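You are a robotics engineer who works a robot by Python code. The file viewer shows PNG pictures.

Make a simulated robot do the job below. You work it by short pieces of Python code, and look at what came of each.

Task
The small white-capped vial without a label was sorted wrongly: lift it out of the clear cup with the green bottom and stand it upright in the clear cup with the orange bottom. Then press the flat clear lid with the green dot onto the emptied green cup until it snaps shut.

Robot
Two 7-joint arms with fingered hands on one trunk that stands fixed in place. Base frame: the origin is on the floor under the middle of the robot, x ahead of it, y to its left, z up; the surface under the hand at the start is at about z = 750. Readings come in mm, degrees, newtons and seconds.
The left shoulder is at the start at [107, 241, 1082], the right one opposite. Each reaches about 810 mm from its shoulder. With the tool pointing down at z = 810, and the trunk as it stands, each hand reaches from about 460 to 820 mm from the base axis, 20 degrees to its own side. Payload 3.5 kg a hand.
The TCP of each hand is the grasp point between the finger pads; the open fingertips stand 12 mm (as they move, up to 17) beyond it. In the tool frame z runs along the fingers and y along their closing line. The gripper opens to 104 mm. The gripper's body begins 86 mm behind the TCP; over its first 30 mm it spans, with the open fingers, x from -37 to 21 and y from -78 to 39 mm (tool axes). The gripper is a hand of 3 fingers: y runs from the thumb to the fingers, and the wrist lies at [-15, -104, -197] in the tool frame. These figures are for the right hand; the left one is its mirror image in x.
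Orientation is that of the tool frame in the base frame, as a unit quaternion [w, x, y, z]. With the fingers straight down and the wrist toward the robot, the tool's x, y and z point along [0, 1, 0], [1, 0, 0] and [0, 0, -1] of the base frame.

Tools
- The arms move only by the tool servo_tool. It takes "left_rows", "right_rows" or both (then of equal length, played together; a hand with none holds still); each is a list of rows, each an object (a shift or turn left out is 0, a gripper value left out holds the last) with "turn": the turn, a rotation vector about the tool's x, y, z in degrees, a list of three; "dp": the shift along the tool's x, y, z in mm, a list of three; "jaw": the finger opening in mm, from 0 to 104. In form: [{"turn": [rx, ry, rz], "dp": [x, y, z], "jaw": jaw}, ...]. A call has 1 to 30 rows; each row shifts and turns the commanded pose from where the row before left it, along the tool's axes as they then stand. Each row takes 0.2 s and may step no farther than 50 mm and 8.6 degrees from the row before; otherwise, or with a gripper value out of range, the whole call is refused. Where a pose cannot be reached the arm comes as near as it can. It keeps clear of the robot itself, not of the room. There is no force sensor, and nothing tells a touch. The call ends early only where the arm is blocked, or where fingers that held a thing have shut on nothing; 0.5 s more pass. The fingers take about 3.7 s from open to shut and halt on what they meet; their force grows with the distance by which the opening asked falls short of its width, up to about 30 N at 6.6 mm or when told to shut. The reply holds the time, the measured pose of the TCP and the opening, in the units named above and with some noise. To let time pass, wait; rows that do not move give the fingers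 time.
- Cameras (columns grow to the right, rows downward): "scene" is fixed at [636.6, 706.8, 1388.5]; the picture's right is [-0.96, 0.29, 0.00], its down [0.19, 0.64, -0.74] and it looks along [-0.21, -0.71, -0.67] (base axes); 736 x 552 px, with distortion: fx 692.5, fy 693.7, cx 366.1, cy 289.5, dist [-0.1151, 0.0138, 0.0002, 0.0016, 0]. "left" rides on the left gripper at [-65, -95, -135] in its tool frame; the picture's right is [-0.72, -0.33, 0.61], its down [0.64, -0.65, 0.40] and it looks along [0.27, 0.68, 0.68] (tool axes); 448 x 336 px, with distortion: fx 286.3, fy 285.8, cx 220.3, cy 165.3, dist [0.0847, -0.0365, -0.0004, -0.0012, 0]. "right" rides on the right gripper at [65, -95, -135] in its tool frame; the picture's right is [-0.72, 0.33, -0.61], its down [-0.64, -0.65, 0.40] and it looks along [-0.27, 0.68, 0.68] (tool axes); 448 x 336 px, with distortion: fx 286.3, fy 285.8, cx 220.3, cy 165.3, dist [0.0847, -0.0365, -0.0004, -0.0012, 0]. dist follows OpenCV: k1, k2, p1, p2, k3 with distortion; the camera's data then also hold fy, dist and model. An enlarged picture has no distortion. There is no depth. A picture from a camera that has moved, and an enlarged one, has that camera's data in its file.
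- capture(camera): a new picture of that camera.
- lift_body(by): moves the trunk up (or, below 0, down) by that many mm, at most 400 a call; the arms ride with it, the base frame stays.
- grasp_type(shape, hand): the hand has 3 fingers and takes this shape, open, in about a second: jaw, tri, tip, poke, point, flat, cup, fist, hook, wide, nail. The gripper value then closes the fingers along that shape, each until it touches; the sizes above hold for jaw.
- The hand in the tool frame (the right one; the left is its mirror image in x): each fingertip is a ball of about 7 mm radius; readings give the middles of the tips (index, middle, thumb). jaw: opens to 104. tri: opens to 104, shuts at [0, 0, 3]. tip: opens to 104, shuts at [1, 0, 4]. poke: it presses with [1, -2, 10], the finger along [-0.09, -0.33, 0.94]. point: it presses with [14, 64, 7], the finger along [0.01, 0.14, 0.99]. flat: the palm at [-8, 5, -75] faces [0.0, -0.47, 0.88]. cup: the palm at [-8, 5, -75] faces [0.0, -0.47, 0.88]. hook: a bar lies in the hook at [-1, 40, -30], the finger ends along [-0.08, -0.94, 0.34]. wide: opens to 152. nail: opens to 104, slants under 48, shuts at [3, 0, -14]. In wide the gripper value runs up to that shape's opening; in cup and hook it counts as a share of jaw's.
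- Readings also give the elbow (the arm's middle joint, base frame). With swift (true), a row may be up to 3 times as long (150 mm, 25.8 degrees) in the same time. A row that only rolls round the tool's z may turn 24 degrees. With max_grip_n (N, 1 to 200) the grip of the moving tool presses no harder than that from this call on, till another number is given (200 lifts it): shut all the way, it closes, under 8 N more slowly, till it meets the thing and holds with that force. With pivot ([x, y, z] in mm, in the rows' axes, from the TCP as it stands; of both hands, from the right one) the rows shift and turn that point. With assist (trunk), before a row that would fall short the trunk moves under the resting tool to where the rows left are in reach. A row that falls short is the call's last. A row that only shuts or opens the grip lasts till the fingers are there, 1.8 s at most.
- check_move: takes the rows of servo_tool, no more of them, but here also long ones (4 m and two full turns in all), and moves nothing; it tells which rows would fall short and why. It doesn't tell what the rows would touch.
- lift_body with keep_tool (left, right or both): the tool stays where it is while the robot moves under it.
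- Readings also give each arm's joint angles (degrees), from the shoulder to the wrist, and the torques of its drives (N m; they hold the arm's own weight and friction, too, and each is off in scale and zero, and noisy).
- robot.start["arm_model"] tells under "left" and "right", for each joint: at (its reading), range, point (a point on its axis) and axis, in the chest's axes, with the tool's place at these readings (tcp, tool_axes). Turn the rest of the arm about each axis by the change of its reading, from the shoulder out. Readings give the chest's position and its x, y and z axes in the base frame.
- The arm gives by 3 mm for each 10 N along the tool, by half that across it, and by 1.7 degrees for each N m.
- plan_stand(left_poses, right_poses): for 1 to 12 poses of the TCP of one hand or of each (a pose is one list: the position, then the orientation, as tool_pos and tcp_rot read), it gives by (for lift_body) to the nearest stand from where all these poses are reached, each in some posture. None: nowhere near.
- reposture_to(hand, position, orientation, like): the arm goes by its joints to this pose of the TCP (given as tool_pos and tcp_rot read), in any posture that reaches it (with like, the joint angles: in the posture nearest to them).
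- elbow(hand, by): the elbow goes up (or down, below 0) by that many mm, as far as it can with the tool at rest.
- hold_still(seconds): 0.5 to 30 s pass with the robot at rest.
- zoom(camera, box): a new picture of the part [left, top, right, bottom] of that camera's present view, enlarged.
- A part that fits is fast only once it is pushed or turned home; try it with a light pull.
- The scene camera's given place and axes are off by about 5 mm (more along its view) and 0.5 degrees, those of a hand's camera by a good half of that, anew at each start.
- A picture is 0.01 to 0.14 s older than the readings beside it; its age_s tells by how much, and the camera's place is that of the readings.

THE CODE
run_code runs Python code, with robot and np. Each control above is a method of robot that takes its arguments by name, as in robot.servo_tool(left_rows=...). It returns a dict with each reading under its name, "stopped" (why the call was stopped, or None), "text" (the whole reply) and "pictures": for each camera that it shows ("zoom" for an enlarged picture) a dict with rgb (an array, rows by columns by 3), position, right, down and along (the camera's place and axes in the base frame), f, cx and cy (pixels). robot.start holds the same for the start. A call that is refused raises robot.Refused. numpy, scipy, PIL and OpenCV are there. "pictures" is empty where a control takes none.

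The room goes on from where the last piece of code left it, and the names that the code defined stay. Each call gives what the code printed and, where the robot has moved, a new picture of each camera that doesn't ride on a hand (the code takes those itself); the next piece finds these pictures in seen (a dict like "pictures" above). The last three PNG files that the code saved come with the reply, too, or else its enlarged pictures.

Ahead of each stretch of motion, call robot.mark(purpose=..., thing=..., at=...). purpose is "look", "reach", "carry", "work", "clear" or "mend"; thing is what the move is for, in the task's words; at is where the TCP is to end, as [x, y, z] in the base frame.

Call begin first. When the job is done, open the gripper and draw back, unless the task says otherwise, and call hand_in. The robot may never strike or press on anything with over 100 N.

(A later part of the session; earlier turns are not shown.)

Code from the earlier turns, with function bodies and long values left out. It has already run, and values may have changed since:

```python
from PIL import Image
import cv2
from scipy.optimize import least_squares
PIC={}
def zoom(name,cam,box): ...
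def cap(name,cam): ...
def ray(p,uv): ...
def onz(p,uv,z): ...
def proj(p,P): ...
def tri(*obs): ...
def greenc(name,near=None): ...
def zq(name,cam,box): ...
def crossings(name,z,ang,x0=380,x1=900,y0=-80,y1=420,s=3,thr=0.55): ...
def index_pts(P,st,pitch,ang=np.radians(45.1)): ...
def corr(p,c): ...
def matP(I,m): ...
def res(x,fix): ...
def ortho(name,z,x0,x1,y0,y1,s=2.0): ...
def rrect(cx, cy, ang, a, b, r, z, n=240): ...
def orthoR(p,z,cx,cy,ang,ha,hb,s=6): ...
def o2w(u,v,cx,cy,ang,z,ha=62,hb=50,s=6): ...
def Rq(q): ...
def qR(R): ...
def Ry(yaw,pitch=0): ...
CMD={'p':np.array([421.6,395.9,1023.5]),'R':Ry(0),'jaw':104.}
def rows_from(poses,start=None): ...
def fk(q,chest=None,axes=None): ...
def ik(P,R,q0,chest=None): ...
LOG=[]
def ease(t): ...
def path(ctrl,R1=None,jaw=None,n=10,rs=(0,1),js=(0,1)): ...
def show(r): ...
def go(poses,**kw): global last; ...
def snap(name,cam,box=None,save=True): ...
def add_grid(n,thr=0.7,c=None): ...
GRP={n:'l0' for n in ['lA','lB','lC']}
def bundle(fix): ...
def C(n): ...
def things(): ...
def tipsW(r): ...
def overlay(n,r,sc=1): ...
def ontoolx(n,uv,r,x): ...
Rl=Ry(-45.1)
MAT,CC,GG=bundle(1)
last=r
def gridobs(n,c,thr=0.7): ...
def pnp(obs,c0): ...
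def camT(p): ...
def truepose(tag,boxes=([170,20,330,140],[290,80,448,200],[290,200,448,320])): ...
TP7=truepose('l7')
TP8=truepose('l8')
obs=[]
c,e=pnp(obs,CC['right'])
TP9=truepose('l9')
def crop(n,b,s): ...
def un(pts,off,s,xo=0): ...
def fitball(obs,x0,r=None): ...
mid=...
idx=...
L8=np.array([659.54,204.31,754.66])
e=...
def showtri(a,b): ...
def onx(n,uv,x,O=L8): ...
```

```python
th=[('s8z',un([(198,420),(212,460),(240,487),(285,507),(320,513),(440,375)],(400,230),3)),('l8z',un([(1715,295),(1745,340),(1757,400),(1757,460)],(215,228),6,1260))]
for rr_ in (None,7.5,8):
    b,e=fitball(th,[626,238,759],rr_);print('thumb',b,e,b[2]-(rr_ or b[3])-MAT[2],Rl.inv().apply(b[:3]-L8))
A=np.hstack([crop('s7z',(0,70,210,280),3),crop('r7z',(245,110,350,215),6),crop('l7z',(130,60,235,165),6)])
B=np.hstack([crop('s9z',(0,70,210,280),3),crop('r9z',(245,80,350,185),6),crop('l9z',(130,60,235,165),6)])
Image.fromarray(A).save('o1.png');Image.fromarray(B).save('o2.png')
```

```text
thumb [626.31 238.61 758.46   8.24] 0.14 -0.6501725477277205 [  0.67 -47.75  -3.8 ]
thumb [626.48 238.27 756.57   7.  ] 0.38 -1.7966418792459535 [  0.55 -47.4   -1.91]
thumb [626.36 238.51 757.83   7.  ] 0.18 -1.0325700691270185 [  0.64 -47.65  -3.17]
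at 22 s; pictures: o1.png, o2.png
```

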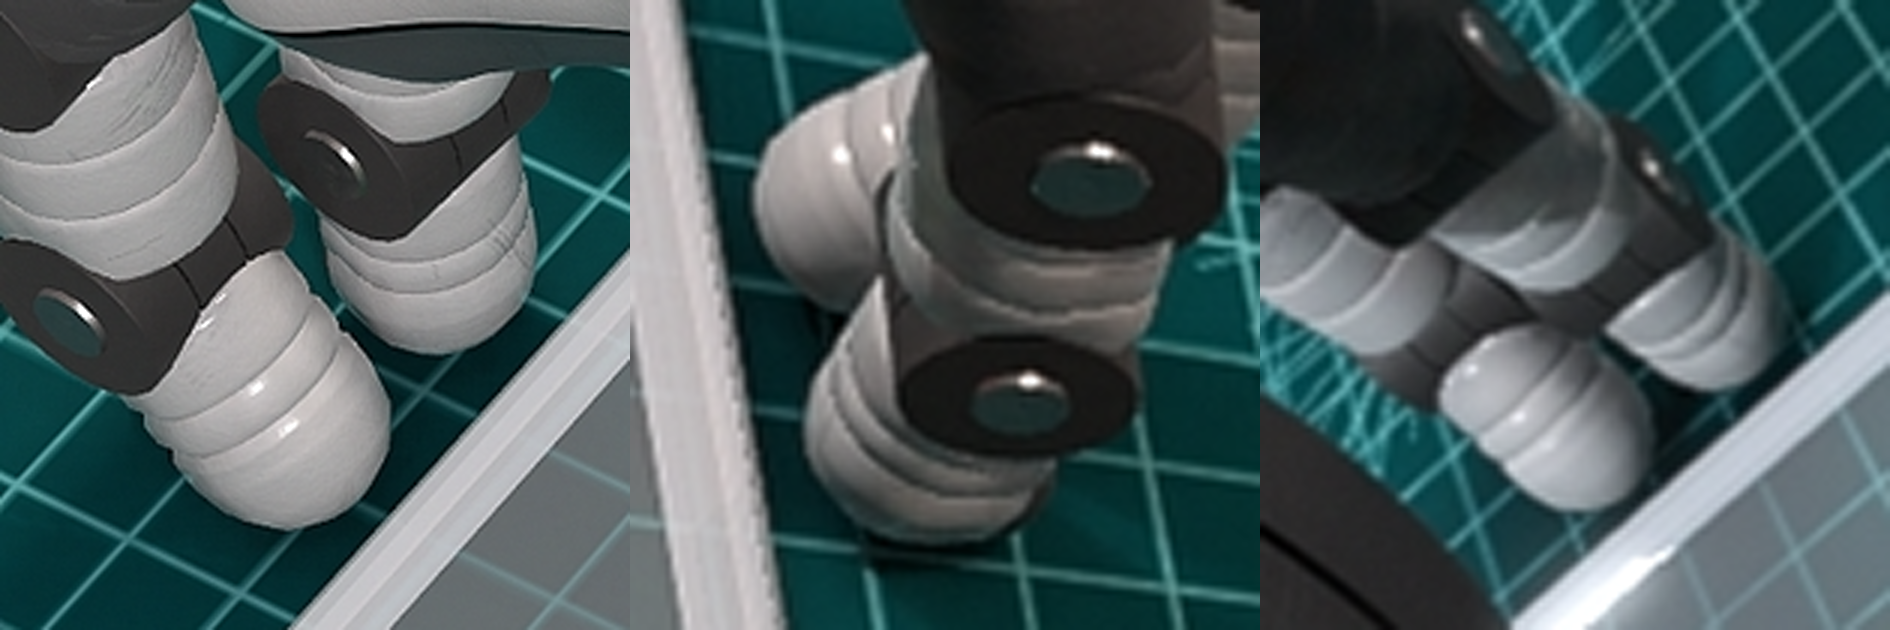

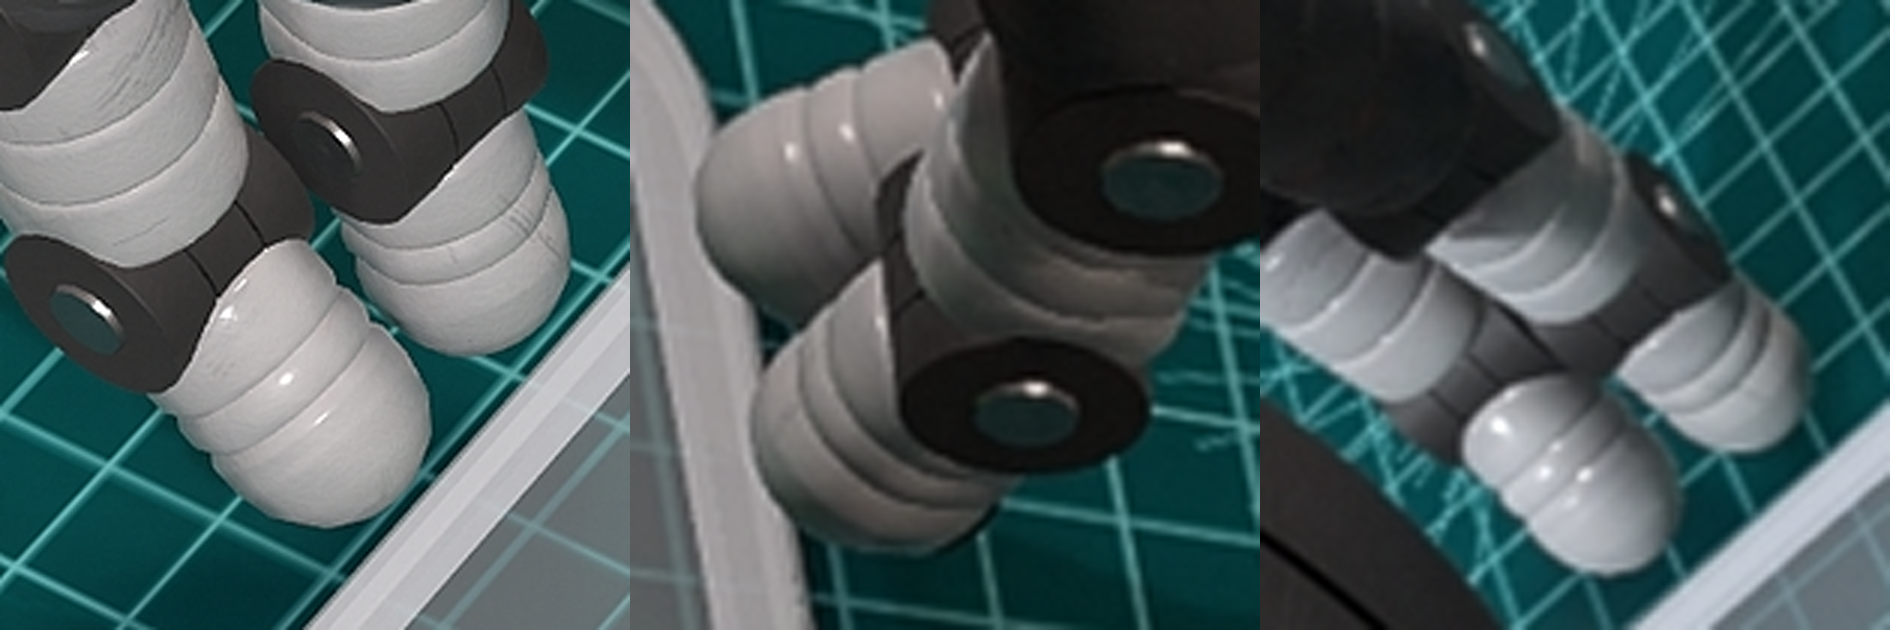

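```python
def trio(k,s,r,l,ry=110): return [(f's{k}z',un(s,(0,70),3)),(f'r{k}z',un(r,(245,ry),6,630)),(f'l{k}z',un(l,(130,60),6,1260))]
m7=trio(7,[(388,410),(386,460),(360,502),(320,524),(280,527),(230,512),(190,483)],[(780,130),(755,190),(762,240),(790,282),(835,308)],[(1535,498),(1580,510),(1622,495),(1648,455),(1651,415),(1632,382)])
i7=trio(7,[(345,305),(380,338),(435,353),(485,342),(525,305),(537,255)],[(806,440),(825,485),(860,520),(920,541),(970,535)],[(1675,378),(1715,388),(1760,373),(1785,335),(1783,300)])
m9=trio(9,[(428,400),(428,455),(400,500),(360,523),(320,527),(270,513),(230,487)],[(718,130),(696,185),(703,235),(730,275),(765,305)],[(1560,562),(1605,576),(1650,560),(1677,522),(1680,480),(1662,445)],80)
i9=trio(9,[(380,315),(420,343),(470,355),(520,342),(557,305),(570,255)],[(753,430),(765,480),(795,518),(850,545),(910,550)],[(1705,442),(1745,452),(1787,437),(1811,398),(1808,360)],80)
for nm,o,T in [('m7',m7,TP7),('i7',i7,TP7),('m8',mid,TP8),('i8',idx,TP8),('m9',m9,TP9),('i9',i9,TP9)]:
    b,e=fitball(o,[695,172,760],7);print(nm,b[:3],e,'bottom',round(b[2]-7-MAT[2],2),'tool',T[1].inv().apply(b[:3]-T[0]))
print(robot.check_move(left_rows=[{'dp':[0,0,0]}])['text']);print(tipsW(last))
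ims=[orthoR(C(n),754.65,660.21,201.24,45,62,50,6) for n in ['s9z','r9z']]
Image.fromarray(np.hstack(ims)).save('o.png')
```

```text
m7 [702.46 177.4  759.01] 0.21 bottom 1.15 tool [11.38 51.16  4.47]
i7 [690.87 164.76 758.78] 0.18 bottom 0.91 tool [-5.75 51.97  4.71]
m8 [700.75 179.13 759.18] 0.22 bottom 1.32 tool [11.41 48.33  4.81]
i8 [689.02 166.92 758.13] 0.27 bottom 0.27 tool [-5.53 48.73  5.85]
m9 [697.62 183.58 774.31] 0.23 bottom 16.45 tool [11.49 43.39  4.87]
i9 [686.68 171.01 773.97] 0.23 bottom 16.1 tool [-5.13 44.6   5.25]
every row is in reach
left fingertips at the last pose, as now bent (base frame): [[686.0, 170.0, 776.0], [697.0, 183.0, 776.0], [629.0, 236.0, 776.0]]
[[686.14 170.81 775.19]
 [696.97 182.89 775.57]
 [628.74 236.44 776.02]]
at 22 s; pictures: scene, o.png
```

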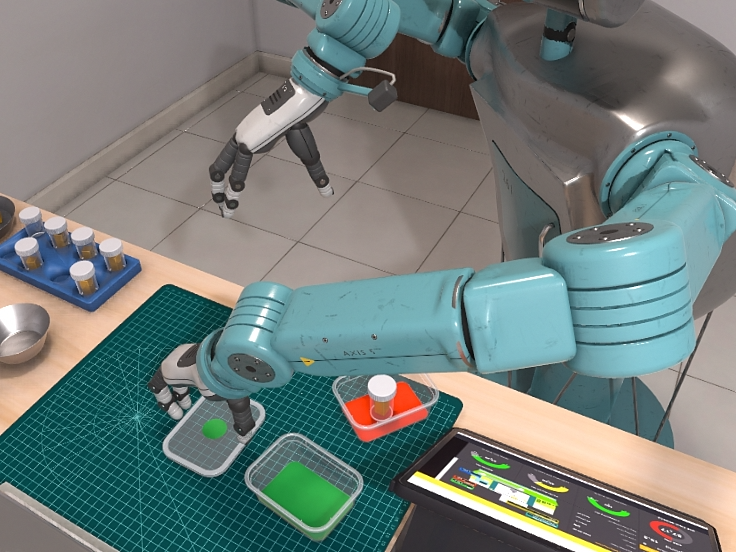

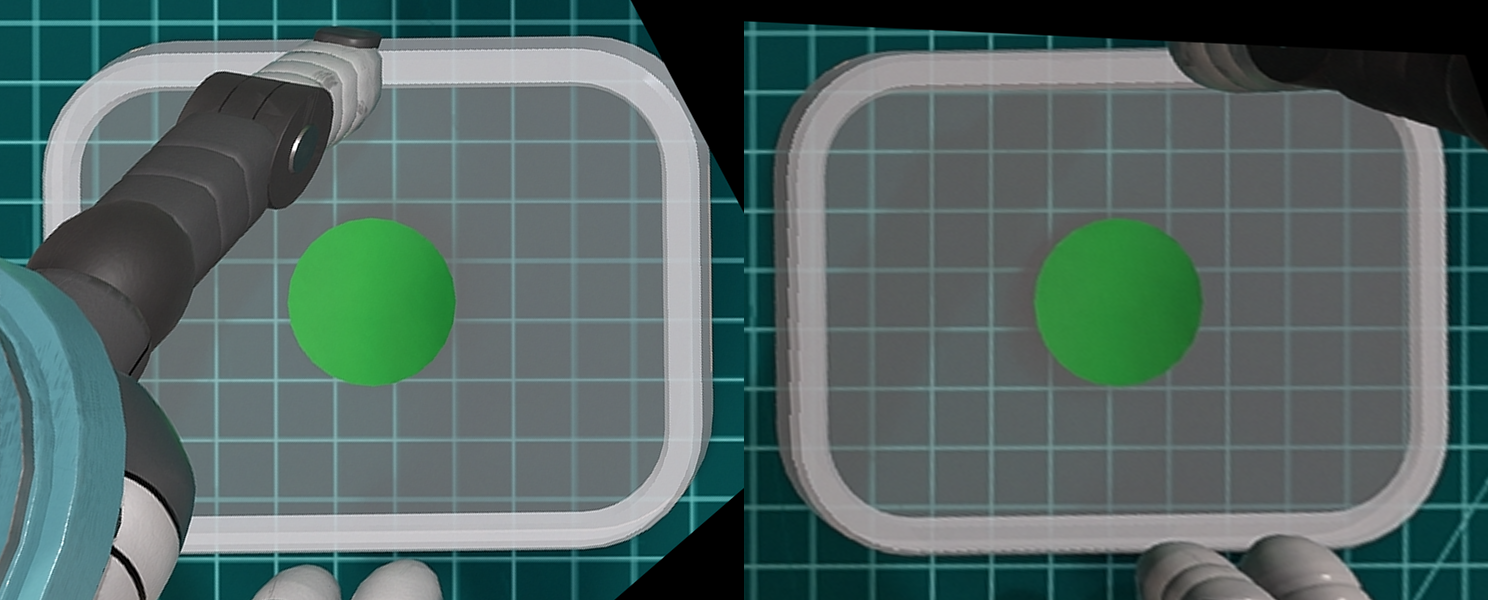

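```python
CMD['p']=TP9[0].copy();CMD['R']=Rq(last['left_tcp_rot'])
L9=np.array([660.21,201.24,754.65])
robot.mark(purpose='mend',thing='flat clear lid with the green dot',at=[659,202,761])
r=robot.grasp_type(shape='tip',hand='left');last=r;LOG.append(r);show(r);CMD['jaw']=104
TP10=truepose('l10')
snap('s10z','scene',[145,365,285,475]);snap('l10z','left',[90,80,370,336]);GRP['l10z']='l10';snap('r10z','right',[0,30,150,145]);GRP['r10z']='r9'
```

```text
t 23.1 stopped None pos [659.1, 206.1, 779.7] err [ 0.2 -0.2  0.6] roterr [0. 0. 0.] w 91.4
  tips [[-0.7, 57.6, 2.0], [9.2, -3.4, -46.0], [-0.7, -59.3, 2.2]] elbow [371.6, 423.3, 1073.7] chest [132.4, 0.1, 986.4]
  q [-39.8, 138.8, 45.3, 90.8, 123.4, -30.3, -16.2] tau [12.11, 2.74, 5.11, -1.86, 0.12, 0.53, 0.02]
l10 true [658.7  206.52 779.33] minus cmd [-0.2   0.22  0.23] rot [-0.06 -0.02  0.12] rms 0.26 [187, 53, 20]
at 26 s; pictures: scene, s10z.png, l10z.png, r10z.png
```

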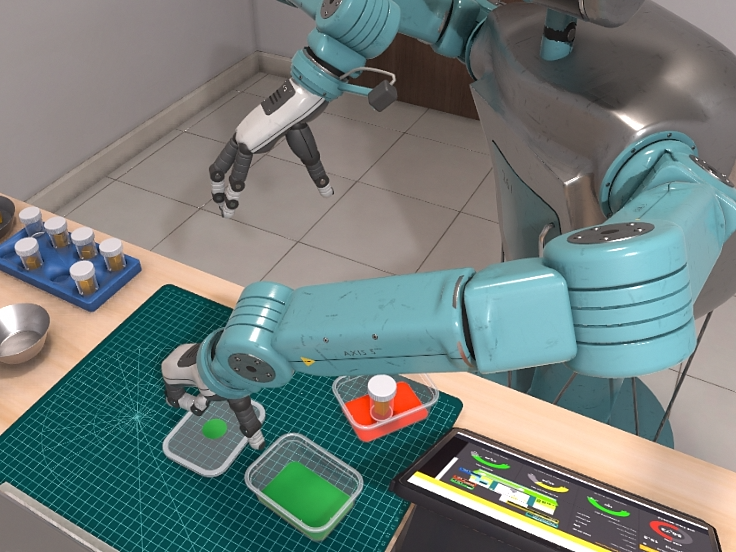

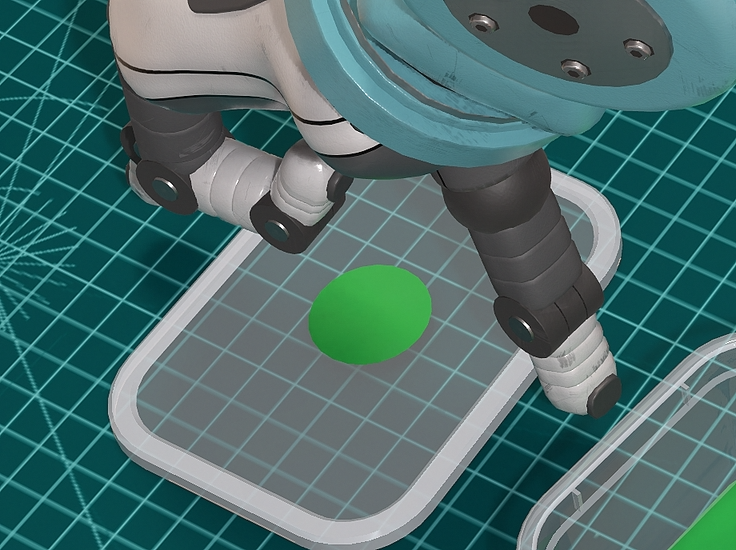

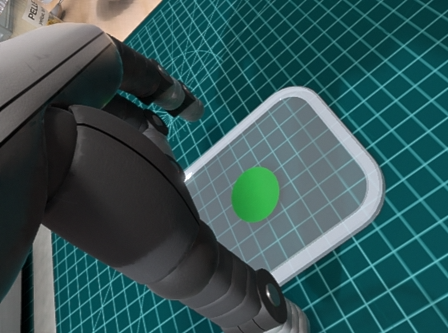

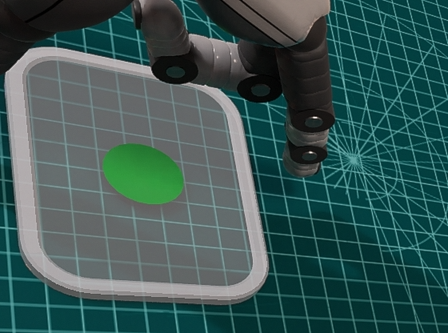

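```python
Rg=Ry(-44.9)
G=L9-Rg.apply([0,1.3,0]);G[2]=764.0
r=go(path([[G[0],G[1],772],G],Rg,85,n=6,js=(0,0.7)))
TP11=truepose('l11')
snap('s11z','scene',[165,380,285,480]);snap('l11z','left',[90,80,370,336]);GRP['l11z']='l11';snap('r11z','right',[0,40,140,145]);GRP['r11z']='r9'
print(TP11[1].inv().apply(L9-TP11[0]))
```

```text
t 29.8 stopped None pos [659.1, 201.7, 765.6] err [-0.19 -0.46  1.6 ] roterr [-0.11 -0.04  0.18] w 87.0
  tips [[-0.1, 45.6, 4.8], [8.5, -4.2, -47.4], [-0.1, -48.9, 4.1]] elbow [376.2, 420.6, 1069.9] chest [132.4, 0.1, 986.4]
  q [-41.4, 139.7, 44.8, 90.8, 122.5, -28.2, -15.5] tau [12.52, 1.98, 5.04, -1.47, 0.13, 0.44, -0.01]
l11 true [659.06 202.12 764.47] minus cmd [-0.23 -0.04  0.47] rot [-0.15 -0.07  0.32] rms 0.27 [176, 45, 17]
[0.21 1.41 9.82]
at 30 s; pictures: scene, s11z.png, l11z.png, r11z.png
```

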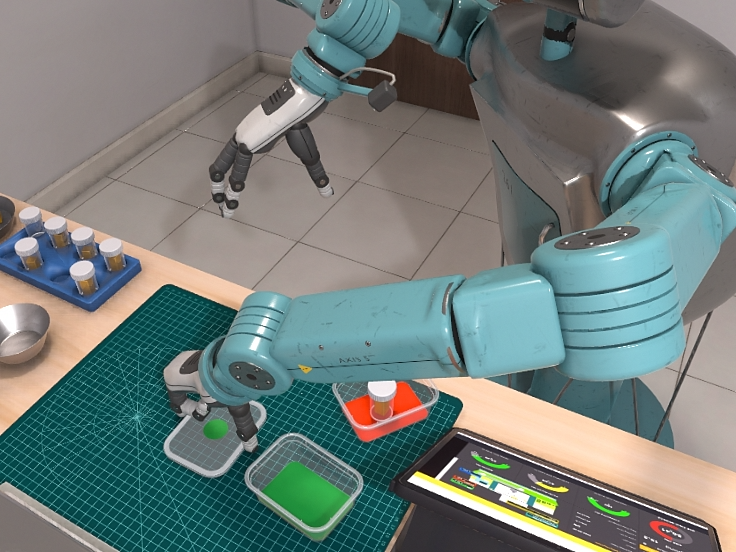

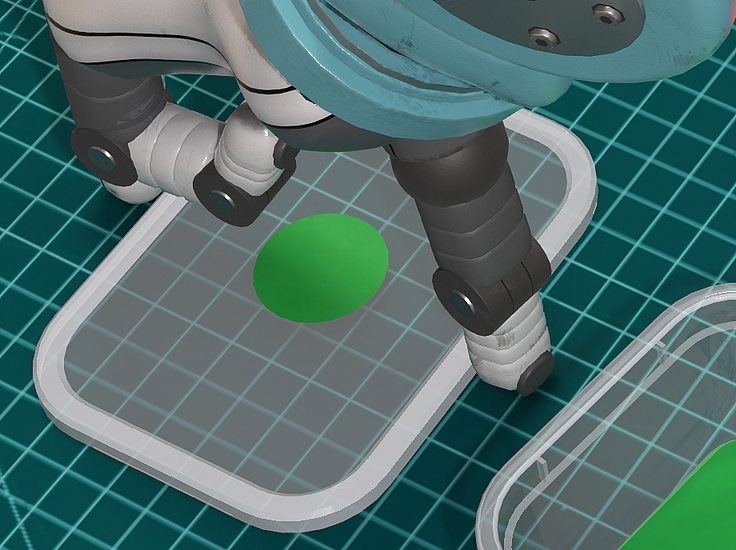

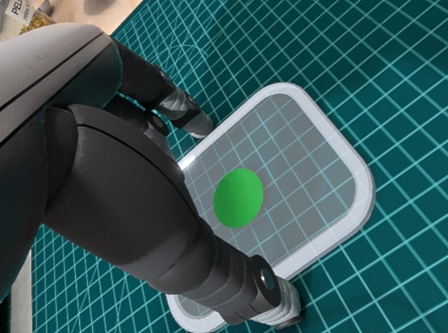

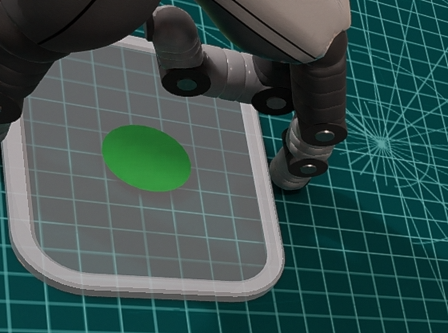

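```python
def boxat(cam,P,w):
    p=snap('tmp',cam,None,False);c=CC[cam]+(GG['r9'] if cam=='right' else 0);uv=proj(corr(p,c),P)[0]
    W_,H_=p['rgb'].shape[1],p['rgb'].shape[0];h=w*0.75
    l=int(np.clip(uv[0]-w/2,0,W_-w));t=int(np.clip(uv[1]-h/2,0,H_-h));return [l,t,l+w,int(t+h)]
def close3(tag,P,g,ws=(60,50,75)):
    out=[]
    for cam,w in zip(['scene','right','left'],ws):
        n=cam[0]+tag;snap(n,cam,boxat(cam,P,w),False)
        if cam!='scene': GRP[n]='r9' if cam=='right' else g
        im=PIC[n]['rgb'];s=1 if cam=='scene' else 1.5
        im=cv2.resize(im,None,fx=s,fy=s,interpolation=cv2.INTER_CUBIC);im=(255*(im/255.)**0.7).astype(np.uint8)
        out.append(np.pad(im,((0,560-im.shape[0]),(0,(736 if cam=='scene' else 672)-im.shape[1]),(0,0))))
    Image.fromarray(np.hstack(out)).save(tag+'.png')
T=tipsW(last)
close3('11i',T[0]+[0,0,5],'l11');close3('11t',T[2]+[0,0,5],'l11')
print(tri((C('s11z'),greenc('s11z',(314,272))[0]),(C('r11z'),greenc('r11z',(150,158))[0]),(C('l11z'),greenc('l11z',(240,194))[0])))
```

```text
(array([659.06, 202.35, 754.63]), [0.2, 0.1, 0.2])
at 30 s; pictures: none, as the robot has not moved
```

View /workdir/runs/start0/11i.png

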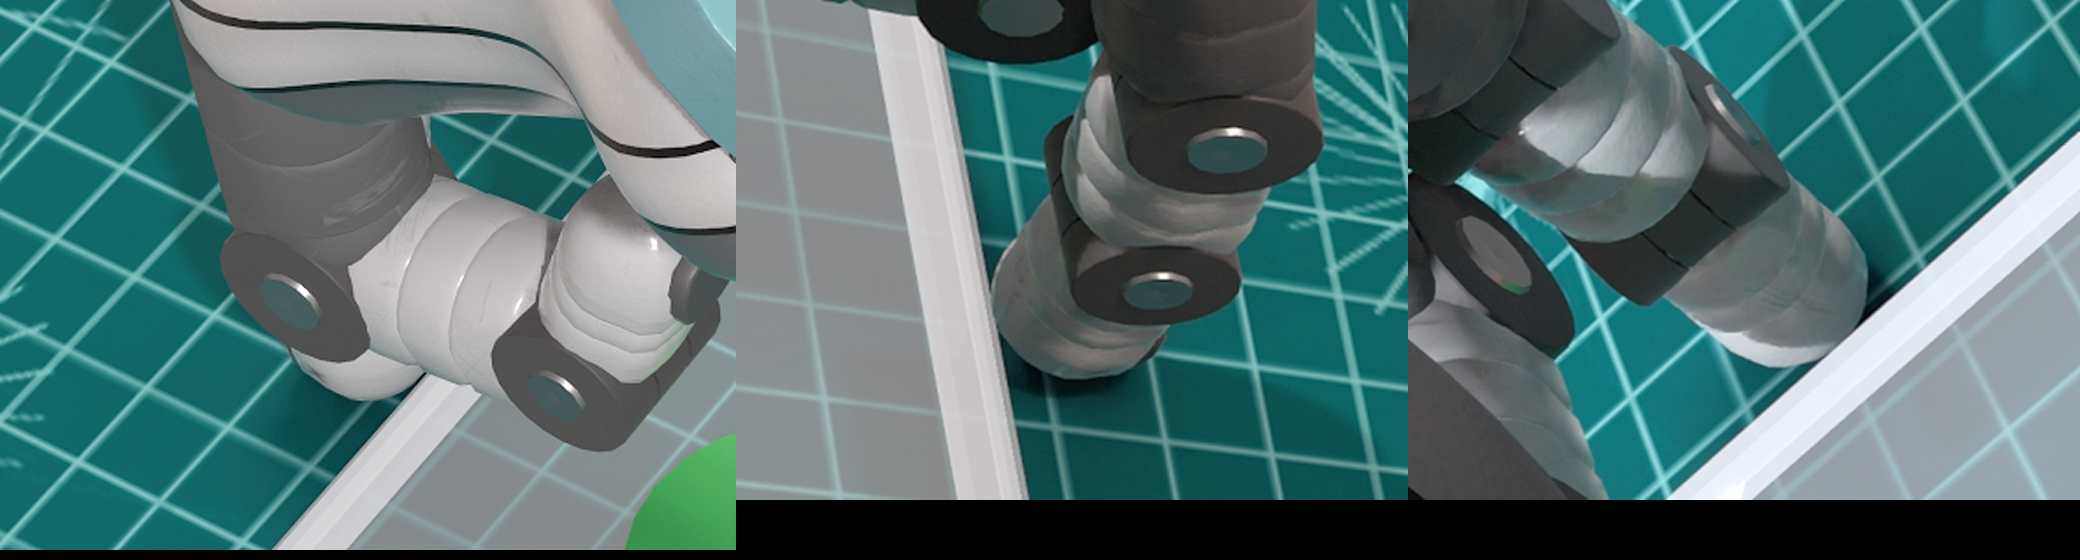

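View /workdir/runs/start0/11t.png

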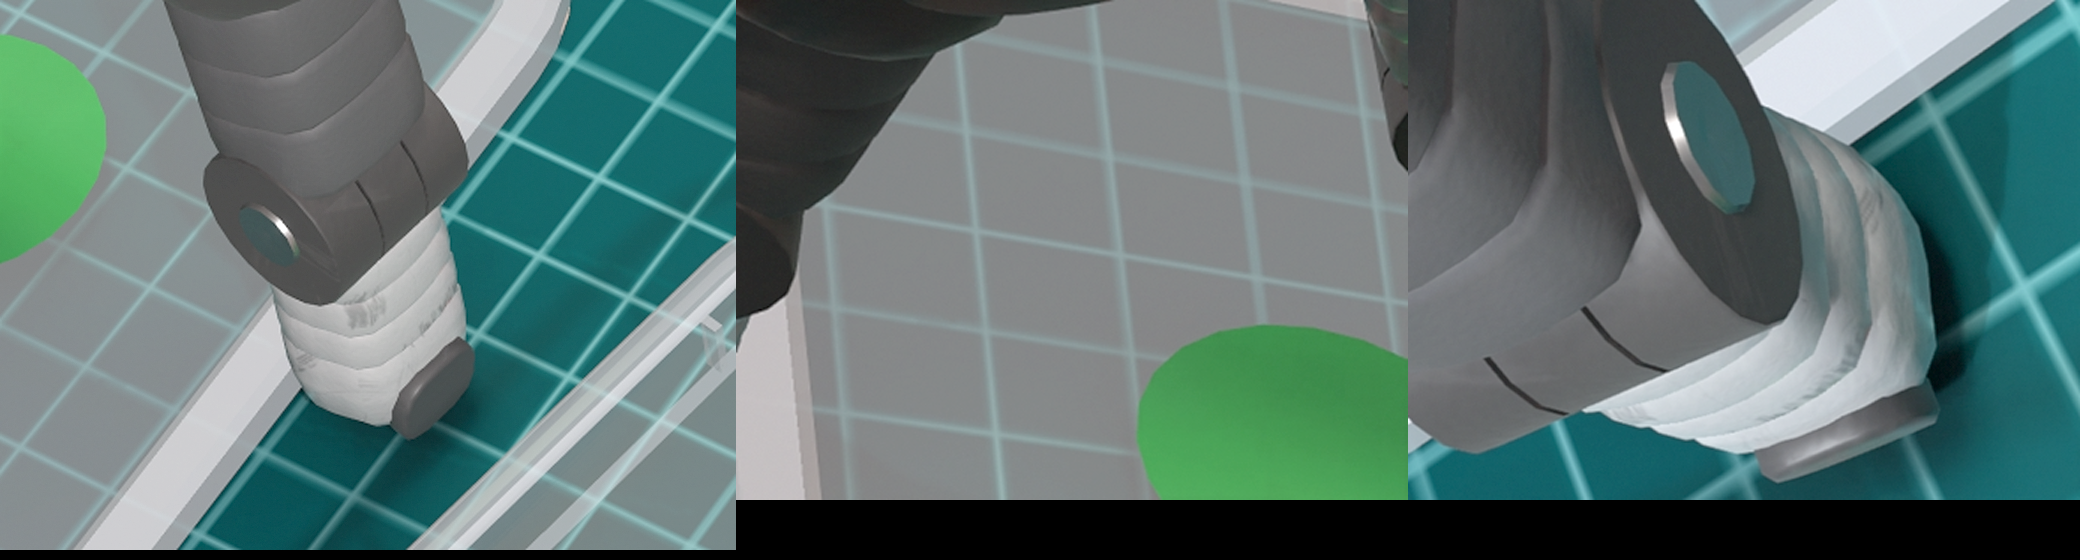

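```python
L11=np.array([659.06,202.35,754.63])
def t3(tag,s,r,l): return [x for x in [('s'+tag,s),('r'+tag,un(r,(0,0),1.5,736)),('l'+tag,un(l,(0,0),1.5,1408))] if len(x[1])]
def rep(nm,o,r,L,T):
    b,e=fitball(o,L+[0,0,5]+Rg.apply([0,47 if nm[0]=='i' else -47,0]),r);r=r or b[3]
    print(nm,b[:3],round(r,2),e,'bottom',round(b[2]-r-MAT[2],2),'lid',Rg.inv().apply(b[:3]-L),'tool',T[1].inv().apply(b[:3]-T[0]))
i11=t3('11i',[(298,360),(320,386),(360,400),(395,393)],[(1003,258),(993,305),(1008,347),(1050,375),(1100,377),(1135,366)],[(1730,350),(1780,366),(1830,350),(1860,315),(1866,275),(1853,238)])
t11=t3('11t',[(287,350),(298,383),(318,406),(350,420),(385,426),(467,315)],[],[(1855,150),(1895,190),(1925,245),(1934,310),(1935,360)])
rep('i',i11,7,L11,TP11);rep('i',i11,None,L11,TP11);rep('t',t11,8.24,L11,TP11);rep('t',t11,None,L11,TP11)
X,e=tri((C('r11i'),un([(1157,290)],(0,0),1.5,736)[0]),(C('l11i'),un([(1733,117)],(0,0),1.5,1408)[0]));print('DIP',Rg.inv().apply(X-L11),e)
```

```text
i [693.22 168.5  758.64] 7 0.16 bottom 0.78 lid [ 0.13 48.09 -4.01] tool [ 0.57 47.91  5.95]
i [693.22 168.5  758.59] 6.97 0.16 bottom 0.76 lid [ 0.14 48.09 -3.96] tool [ 0.58 47.91  6.  ]
t [624.92 237.56 759.95] 8.24 0.14 bottom 0.85 lid [  0.84 -49.04  -5.32] tool [  0.74 -49.22   4.39]
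t [624.92 237.56 759.97] 8.24 0.14 bottom 0.86 lid [  0.84 -49.04  -5.34] tool [  0.74 -49.22   4.38]
DIP [ -8.75  49.22 -19.34] [0.0, 0.0]
at 30 s; pictures: none, as the robot has not moved
```

```python
r=go(path([[G[0],G[1],758.0]],n=3))
TP12=truepose('l12')
T=tipsW(LOG[-2])
close3('12i',T[0]+[0,0,5],'l12');close3('12t',T[2]+[0,0,5],'l12')
def lidpos(k,g,near):
    ob=[]
    for cam,w in [('scene',80),('right',80),('left',120)]:
        n=f'{cam[0]}{k}d';snap(n,cam,boxat(cam,near,w),False)
        if cam!='scene': GRP[n]='r9' if cam=='right' else g
        ob.append((C(n),greenc(n,proj(C(n),near)[0])[0]))
    X,e=tri(*ob);print('dot',X,e);return X
L12=lidpos(12,'l12',L11)
Image.fromarray(np.vstack([np.array(Image.open('12i.png')),np.array(Image.open('12t.png'))])).save('o.png')
```

```text
t 31.0 stopped None pos [658.1, 200.1, 761.2] err [-1.19 -2.06  3.2 ] roterr [-0.15  0.06  0.18] w 83.5
  tips [[0.1, 49.4, 4.1], [9.0, -4.7, -46.5], [0.8, -51.7, 3.0]] elbow [376.7, 418.5, 1068.3] chest [131.9, -0.1, 986.6]
  q [-41.8, 139.9, 44.7, 90.7, 122.3, -27.7, -15.4] tau [9.27, 3.08, 2.76, -0.31, -0.03, -0.04, 0.03]
l12 true [659.2  201.54 761.89] minus cmd [-0.09 -0.61  3.89] rot [-0.22  0.02  0.27] rms 0.27 [174, 44, 16]
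dot [659.29 202.16 754.54] [0.2, 0.1, 0.2]
at 31 s; pictures: scene
```

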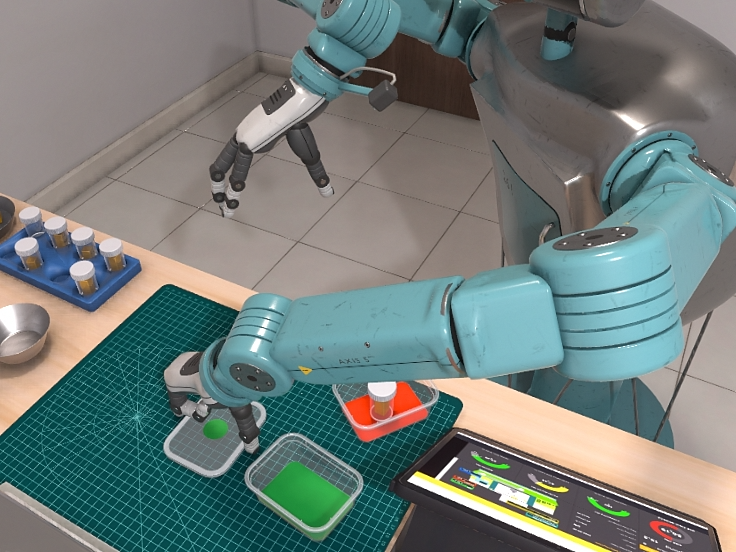

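View /workdir/runs/start0/o.png

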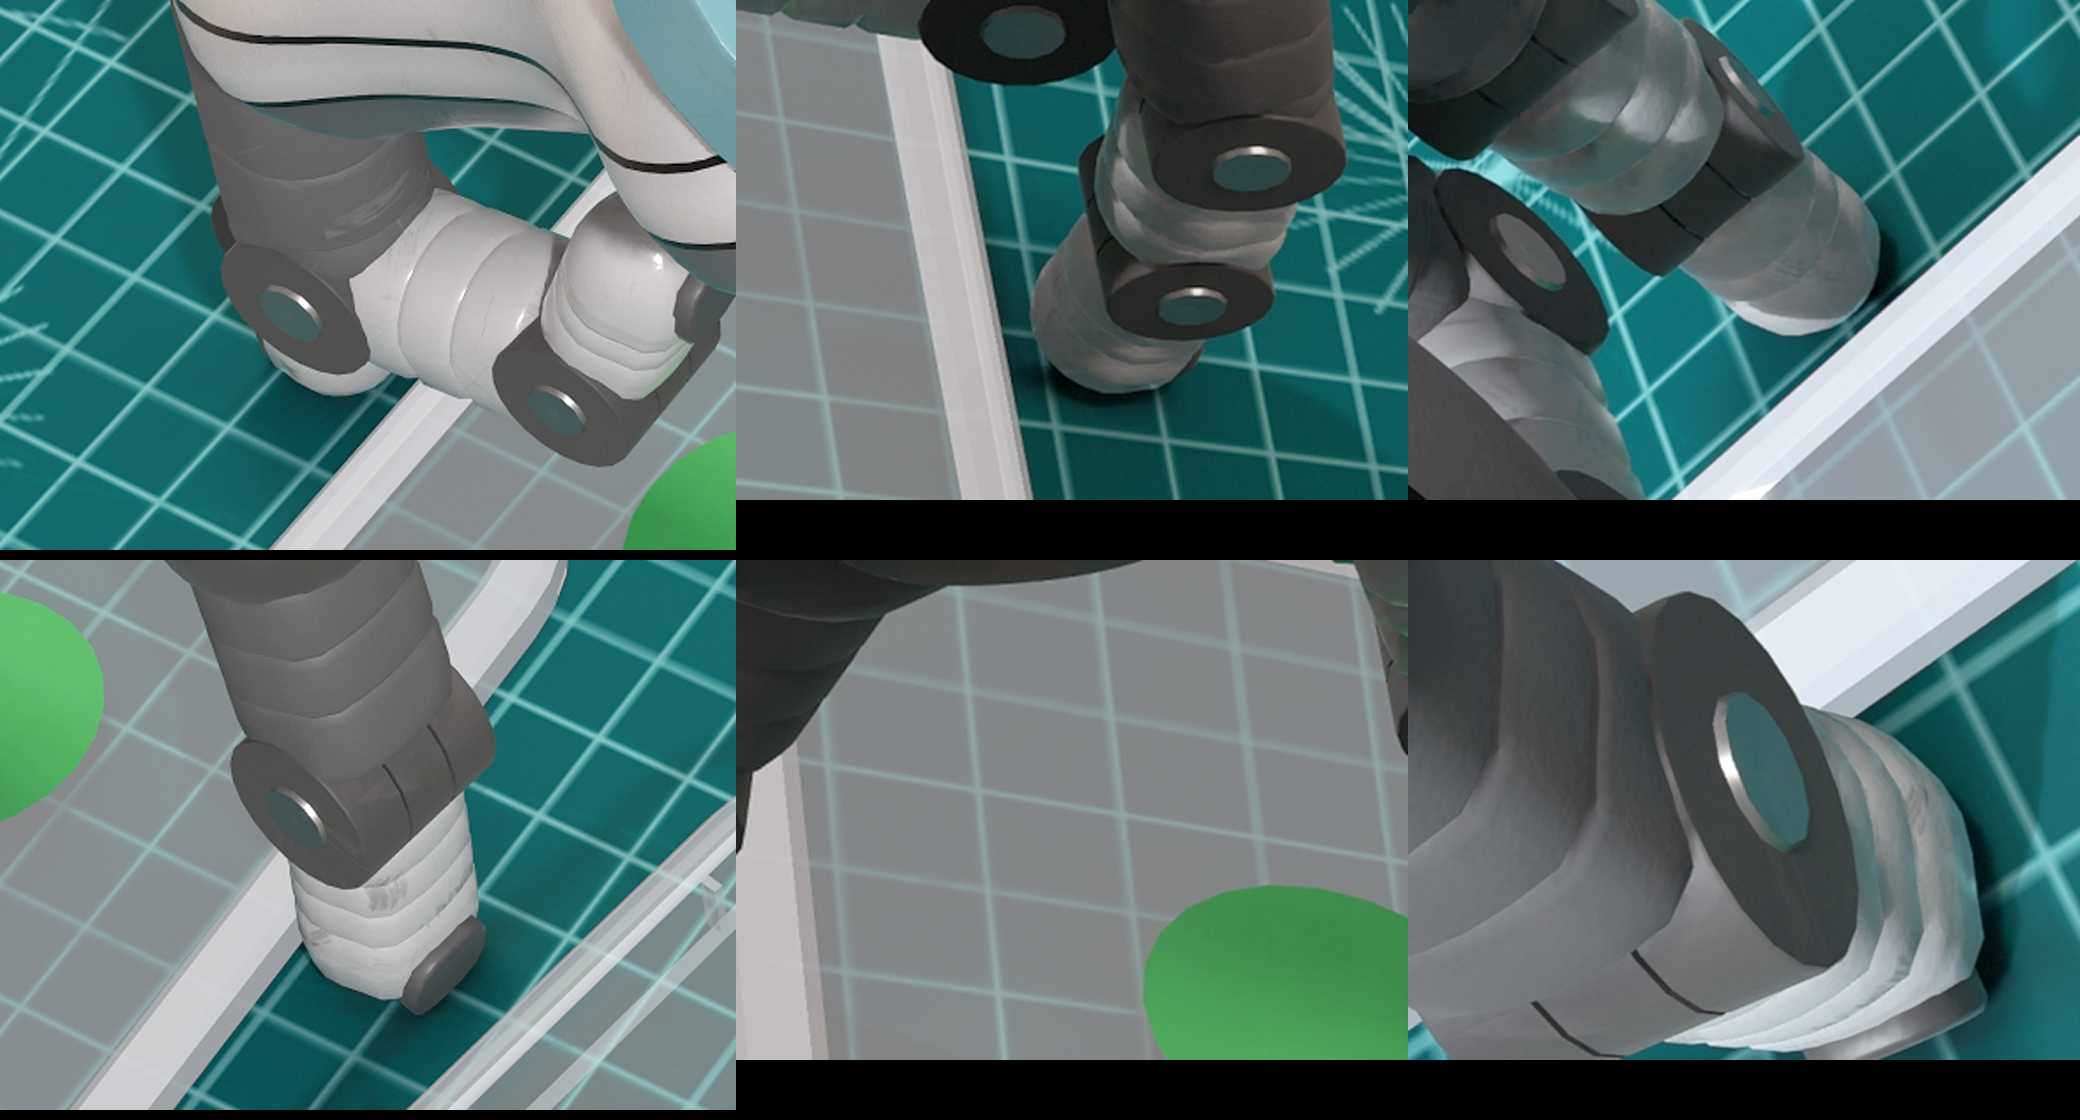

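```python
def dn(p): return [(u,v-560) for u,v in p]
i12=t3('12i',[(264,348),(283,376),(325,395),(365,390)],[(1042,272),(1031,320),(1046,362),(1088,390),(1138,391),(1173,380)],[(1742,318),(1792,335),(1843,320),(1873,285),(1879,245),(1866,208)])
t12=t3('12t',dn([(298,922),(309,955),(329,979),(361,993),(396,999),(479,890)]),[],dn([(1900,745),(1940,785),(1970,840),(1979,900),(1981,940)]))
rep('i',i12,7,L12,TP12);rep('t',t12,8.24,L12,TP12)
```

```text
i [695.97 165.83 756.94] 7 0.15 bottom -0.92 lid [ 0.16 51.63 -2.4 ] tool [ 0.89 51.23  5.15]
t [624.1  238.4  758.64] 8.24 0.09 bottom -0.46 lid [  0.83 -50.5   -4.1 ] tool [  1.09 -50.89   3.05]
at 31 s; pictures: none, as the robot has not moved
```

```python
r=go([(CMD['p'],CMD['R'],70),(CMD['p'],CMD['R'],None)],max_grip_n=7)
TP13=truepose('l13')
close3('13i',T[0]+[0,0,5],'l13');close3('13t',T[2]+[0,0,5],'l13')
L13=lidpos(13,'l13',L11)
Image.fromarray(np.vstack([np.array(Image.open('13i.png')),np.array(Image.open('13t.png'))])).save('o.png')
```

```text
t 32.4 stopped None pos [659.6, 200.6, 764.0] err [ 0.31 -1.56  6.  ] roterr [-0.19  0.17  0.18] w 77.3
  tips [[-0.3, 46.2, 3.7], [9.2, -4.0, -52.9], [-0.1, -46.5, 2.5]] elbow [376.7, 418.5, 1068.3] chest [131.5, -1.1, 986.4]
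  q [-41.8, 139.9, 44.8, 90.7, 122.4, -27.7, -15.5] tau [9.04, 2.68, 2.68, -0.82, -0.13, -0.02, -0.09]
l13 true [659.24 201.2  762.62] minus cmd [-0.05 -0.96  4.62] rot [-0.28  0.    0.29] rms 0.28 [175, 45, 17]
dot [660.15 201.17 754.55] [0.2, 0.1, 0.2]
at 32 s; pictures: scene
```

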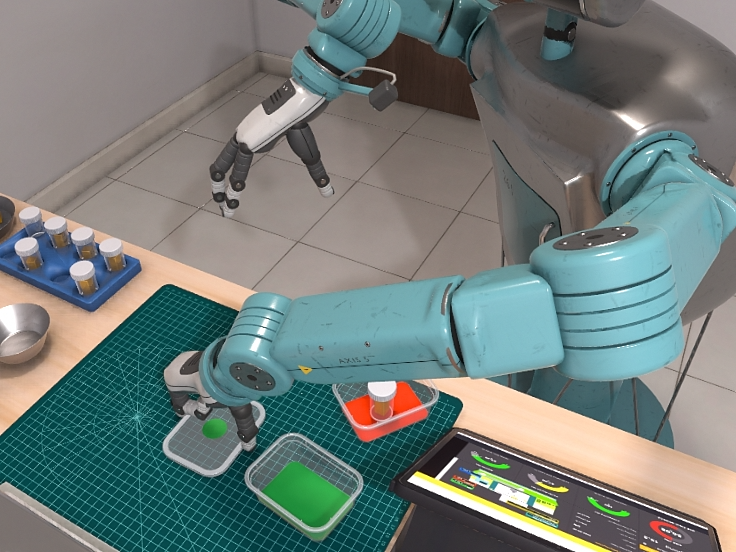

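View /workdir/runs/start0/o.png

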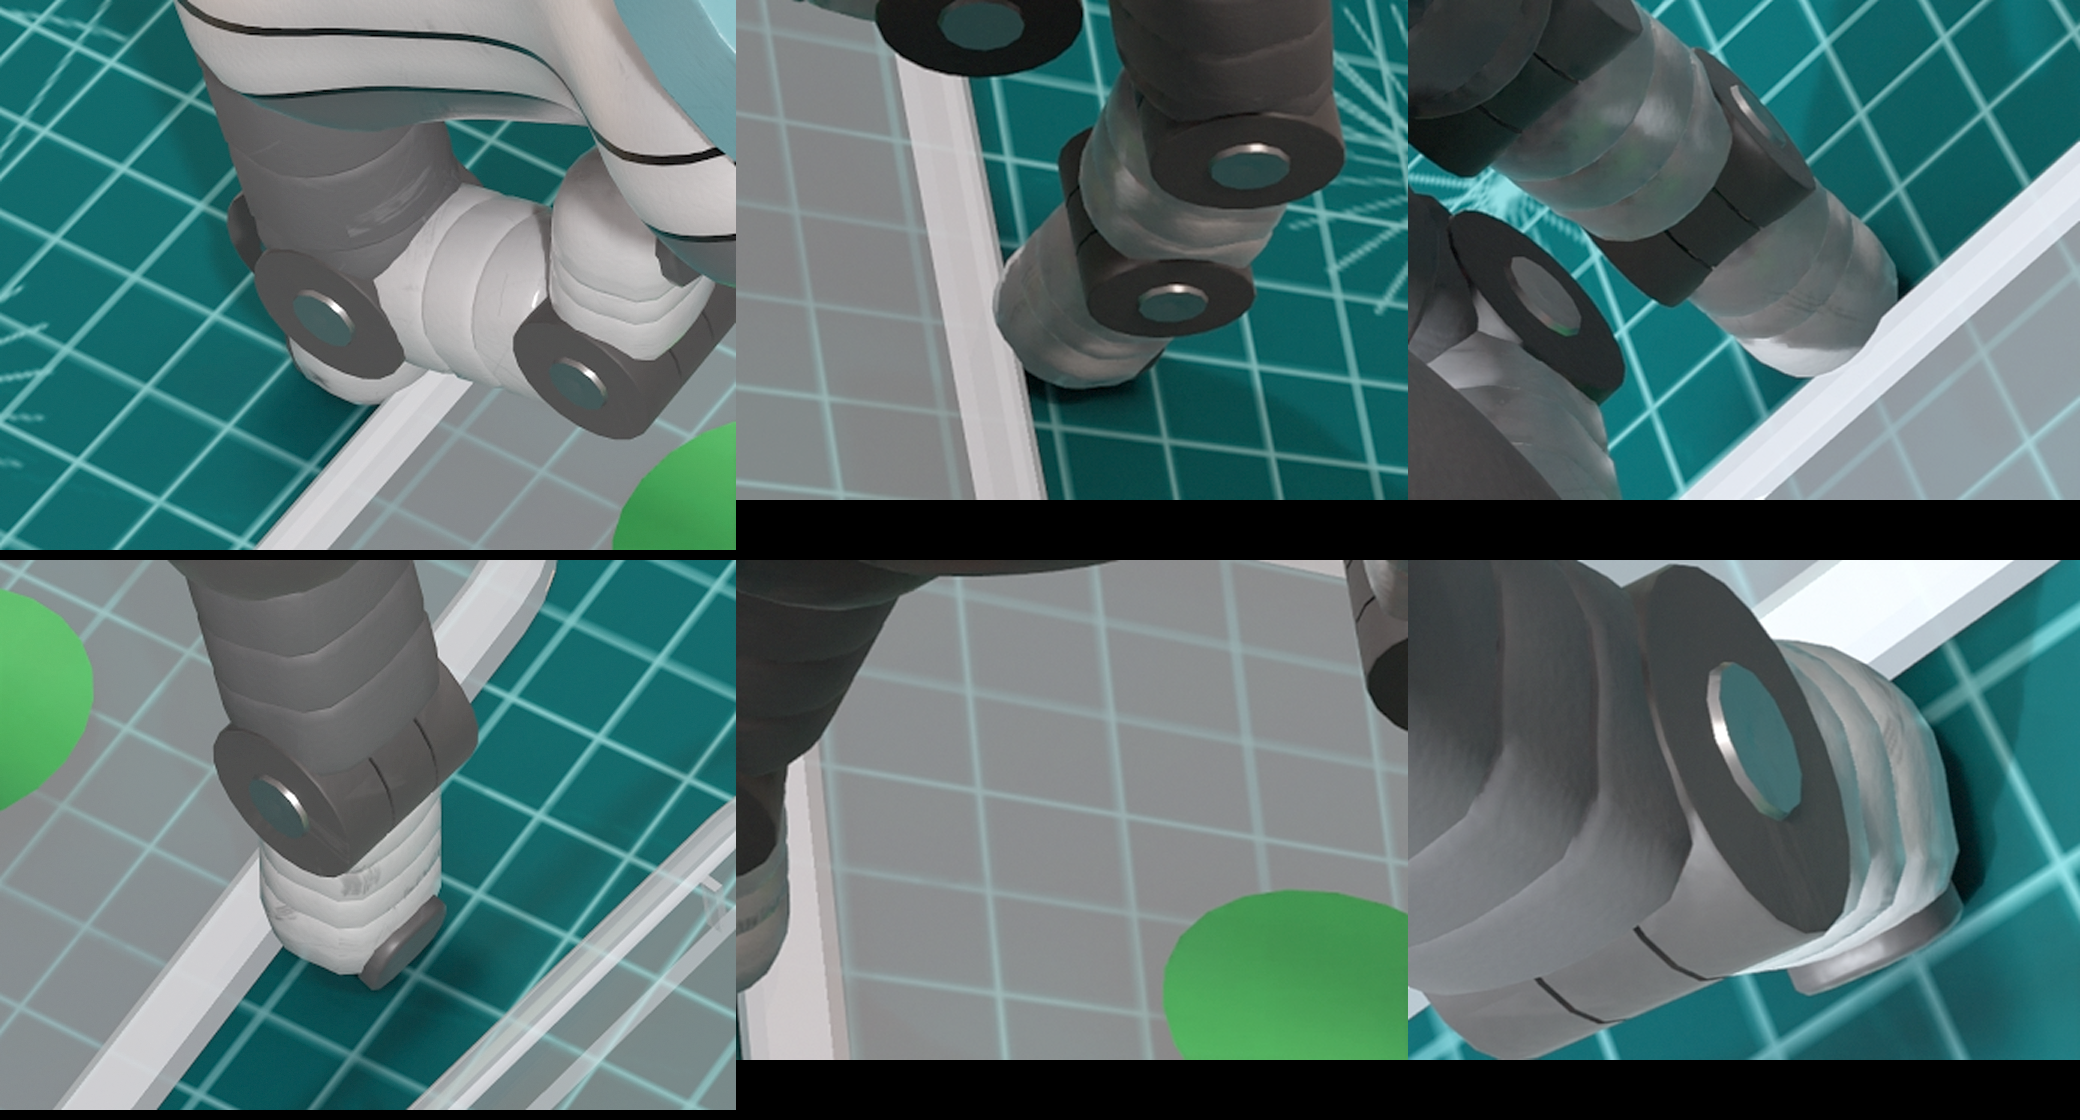

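```python
i13=t3('13i',[(293,357),(313,384),(355,404),(400,392)],[(1005,266),(994,314),(1009,356),(1050,384),(1100,385),(1135,375)],[(1755,361),(1805,376),(1852,358),(1896,300),(1895,272),(1882,245)])
t13=t3('13t',dn([(261,895),(270,928),(291,953),(323,968),(355,974),(441,870)]),[],dn([(1875,668),(1915,706),(1944,760),(1955,820),(1958,860)]))
rep('i',i13,7,L13,TP13);rep('t',t13,8.24,L13,TP13)
```

```text
i [693.33 168.08 757.69] 7 0.2 bottom -0.17 lid [-0.02 46.86 -3.14] tool [ 0.84 47.49  5.17]
t [626.93 235.02 759.09] 8.24 0.1 bottom -0.01 lid [  0.52 -47.42  -4.54] tool [  0.91 -46.78   3.3 ]
at 32 s; pictures: none, as the robot has not moved
```

```python
r=go([(CMD['p'],CMD['R'],None)],max_grip_n=3)
TP14=truepose('l14')
close3('14i',T[0]+[0,0,5],'l14');close3('14t',T[2]+[0,0,5],'l14')
L14=lidpos(14,'l14',L11)
Image.fromarray(np.vstack([np.array(Image.open('14i.png')),np.array(Image.open('14t.png'))])).save('o.png')
```

```text
t 33.1 stopped None pos [659.9, 200.8, 764.1] err [ 0.61 -1.36  6.1 ] roterr [-0.19  0.17  0.18] w 79.1
  tips [[-0.3, 46.2, 3.7], [9.2, -2.8, -55.9], [-0.1, -46.5, 2.5]] elbow [376.7, 418.5, 1068.3] chest [131.5, -1.0, 986.4]
  q [-41.8, 139.9, 44.8, 90.6, 122.4, -27.8, -15.5] tau [8.86, 2.95, 2.59, -0.19, -0.04, -0.06, -0.02]
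l14 true [659.45 201.36 762.71] minus cmd [ 0.16 -0.79  4.71] rot [-0.29  0.03  0.31] rms 0.27 [175, 44, 17]
dot [660.18 201.12 754.49] [0.2, 0.1, 0.2]
at 33 s; pictures: scene
```

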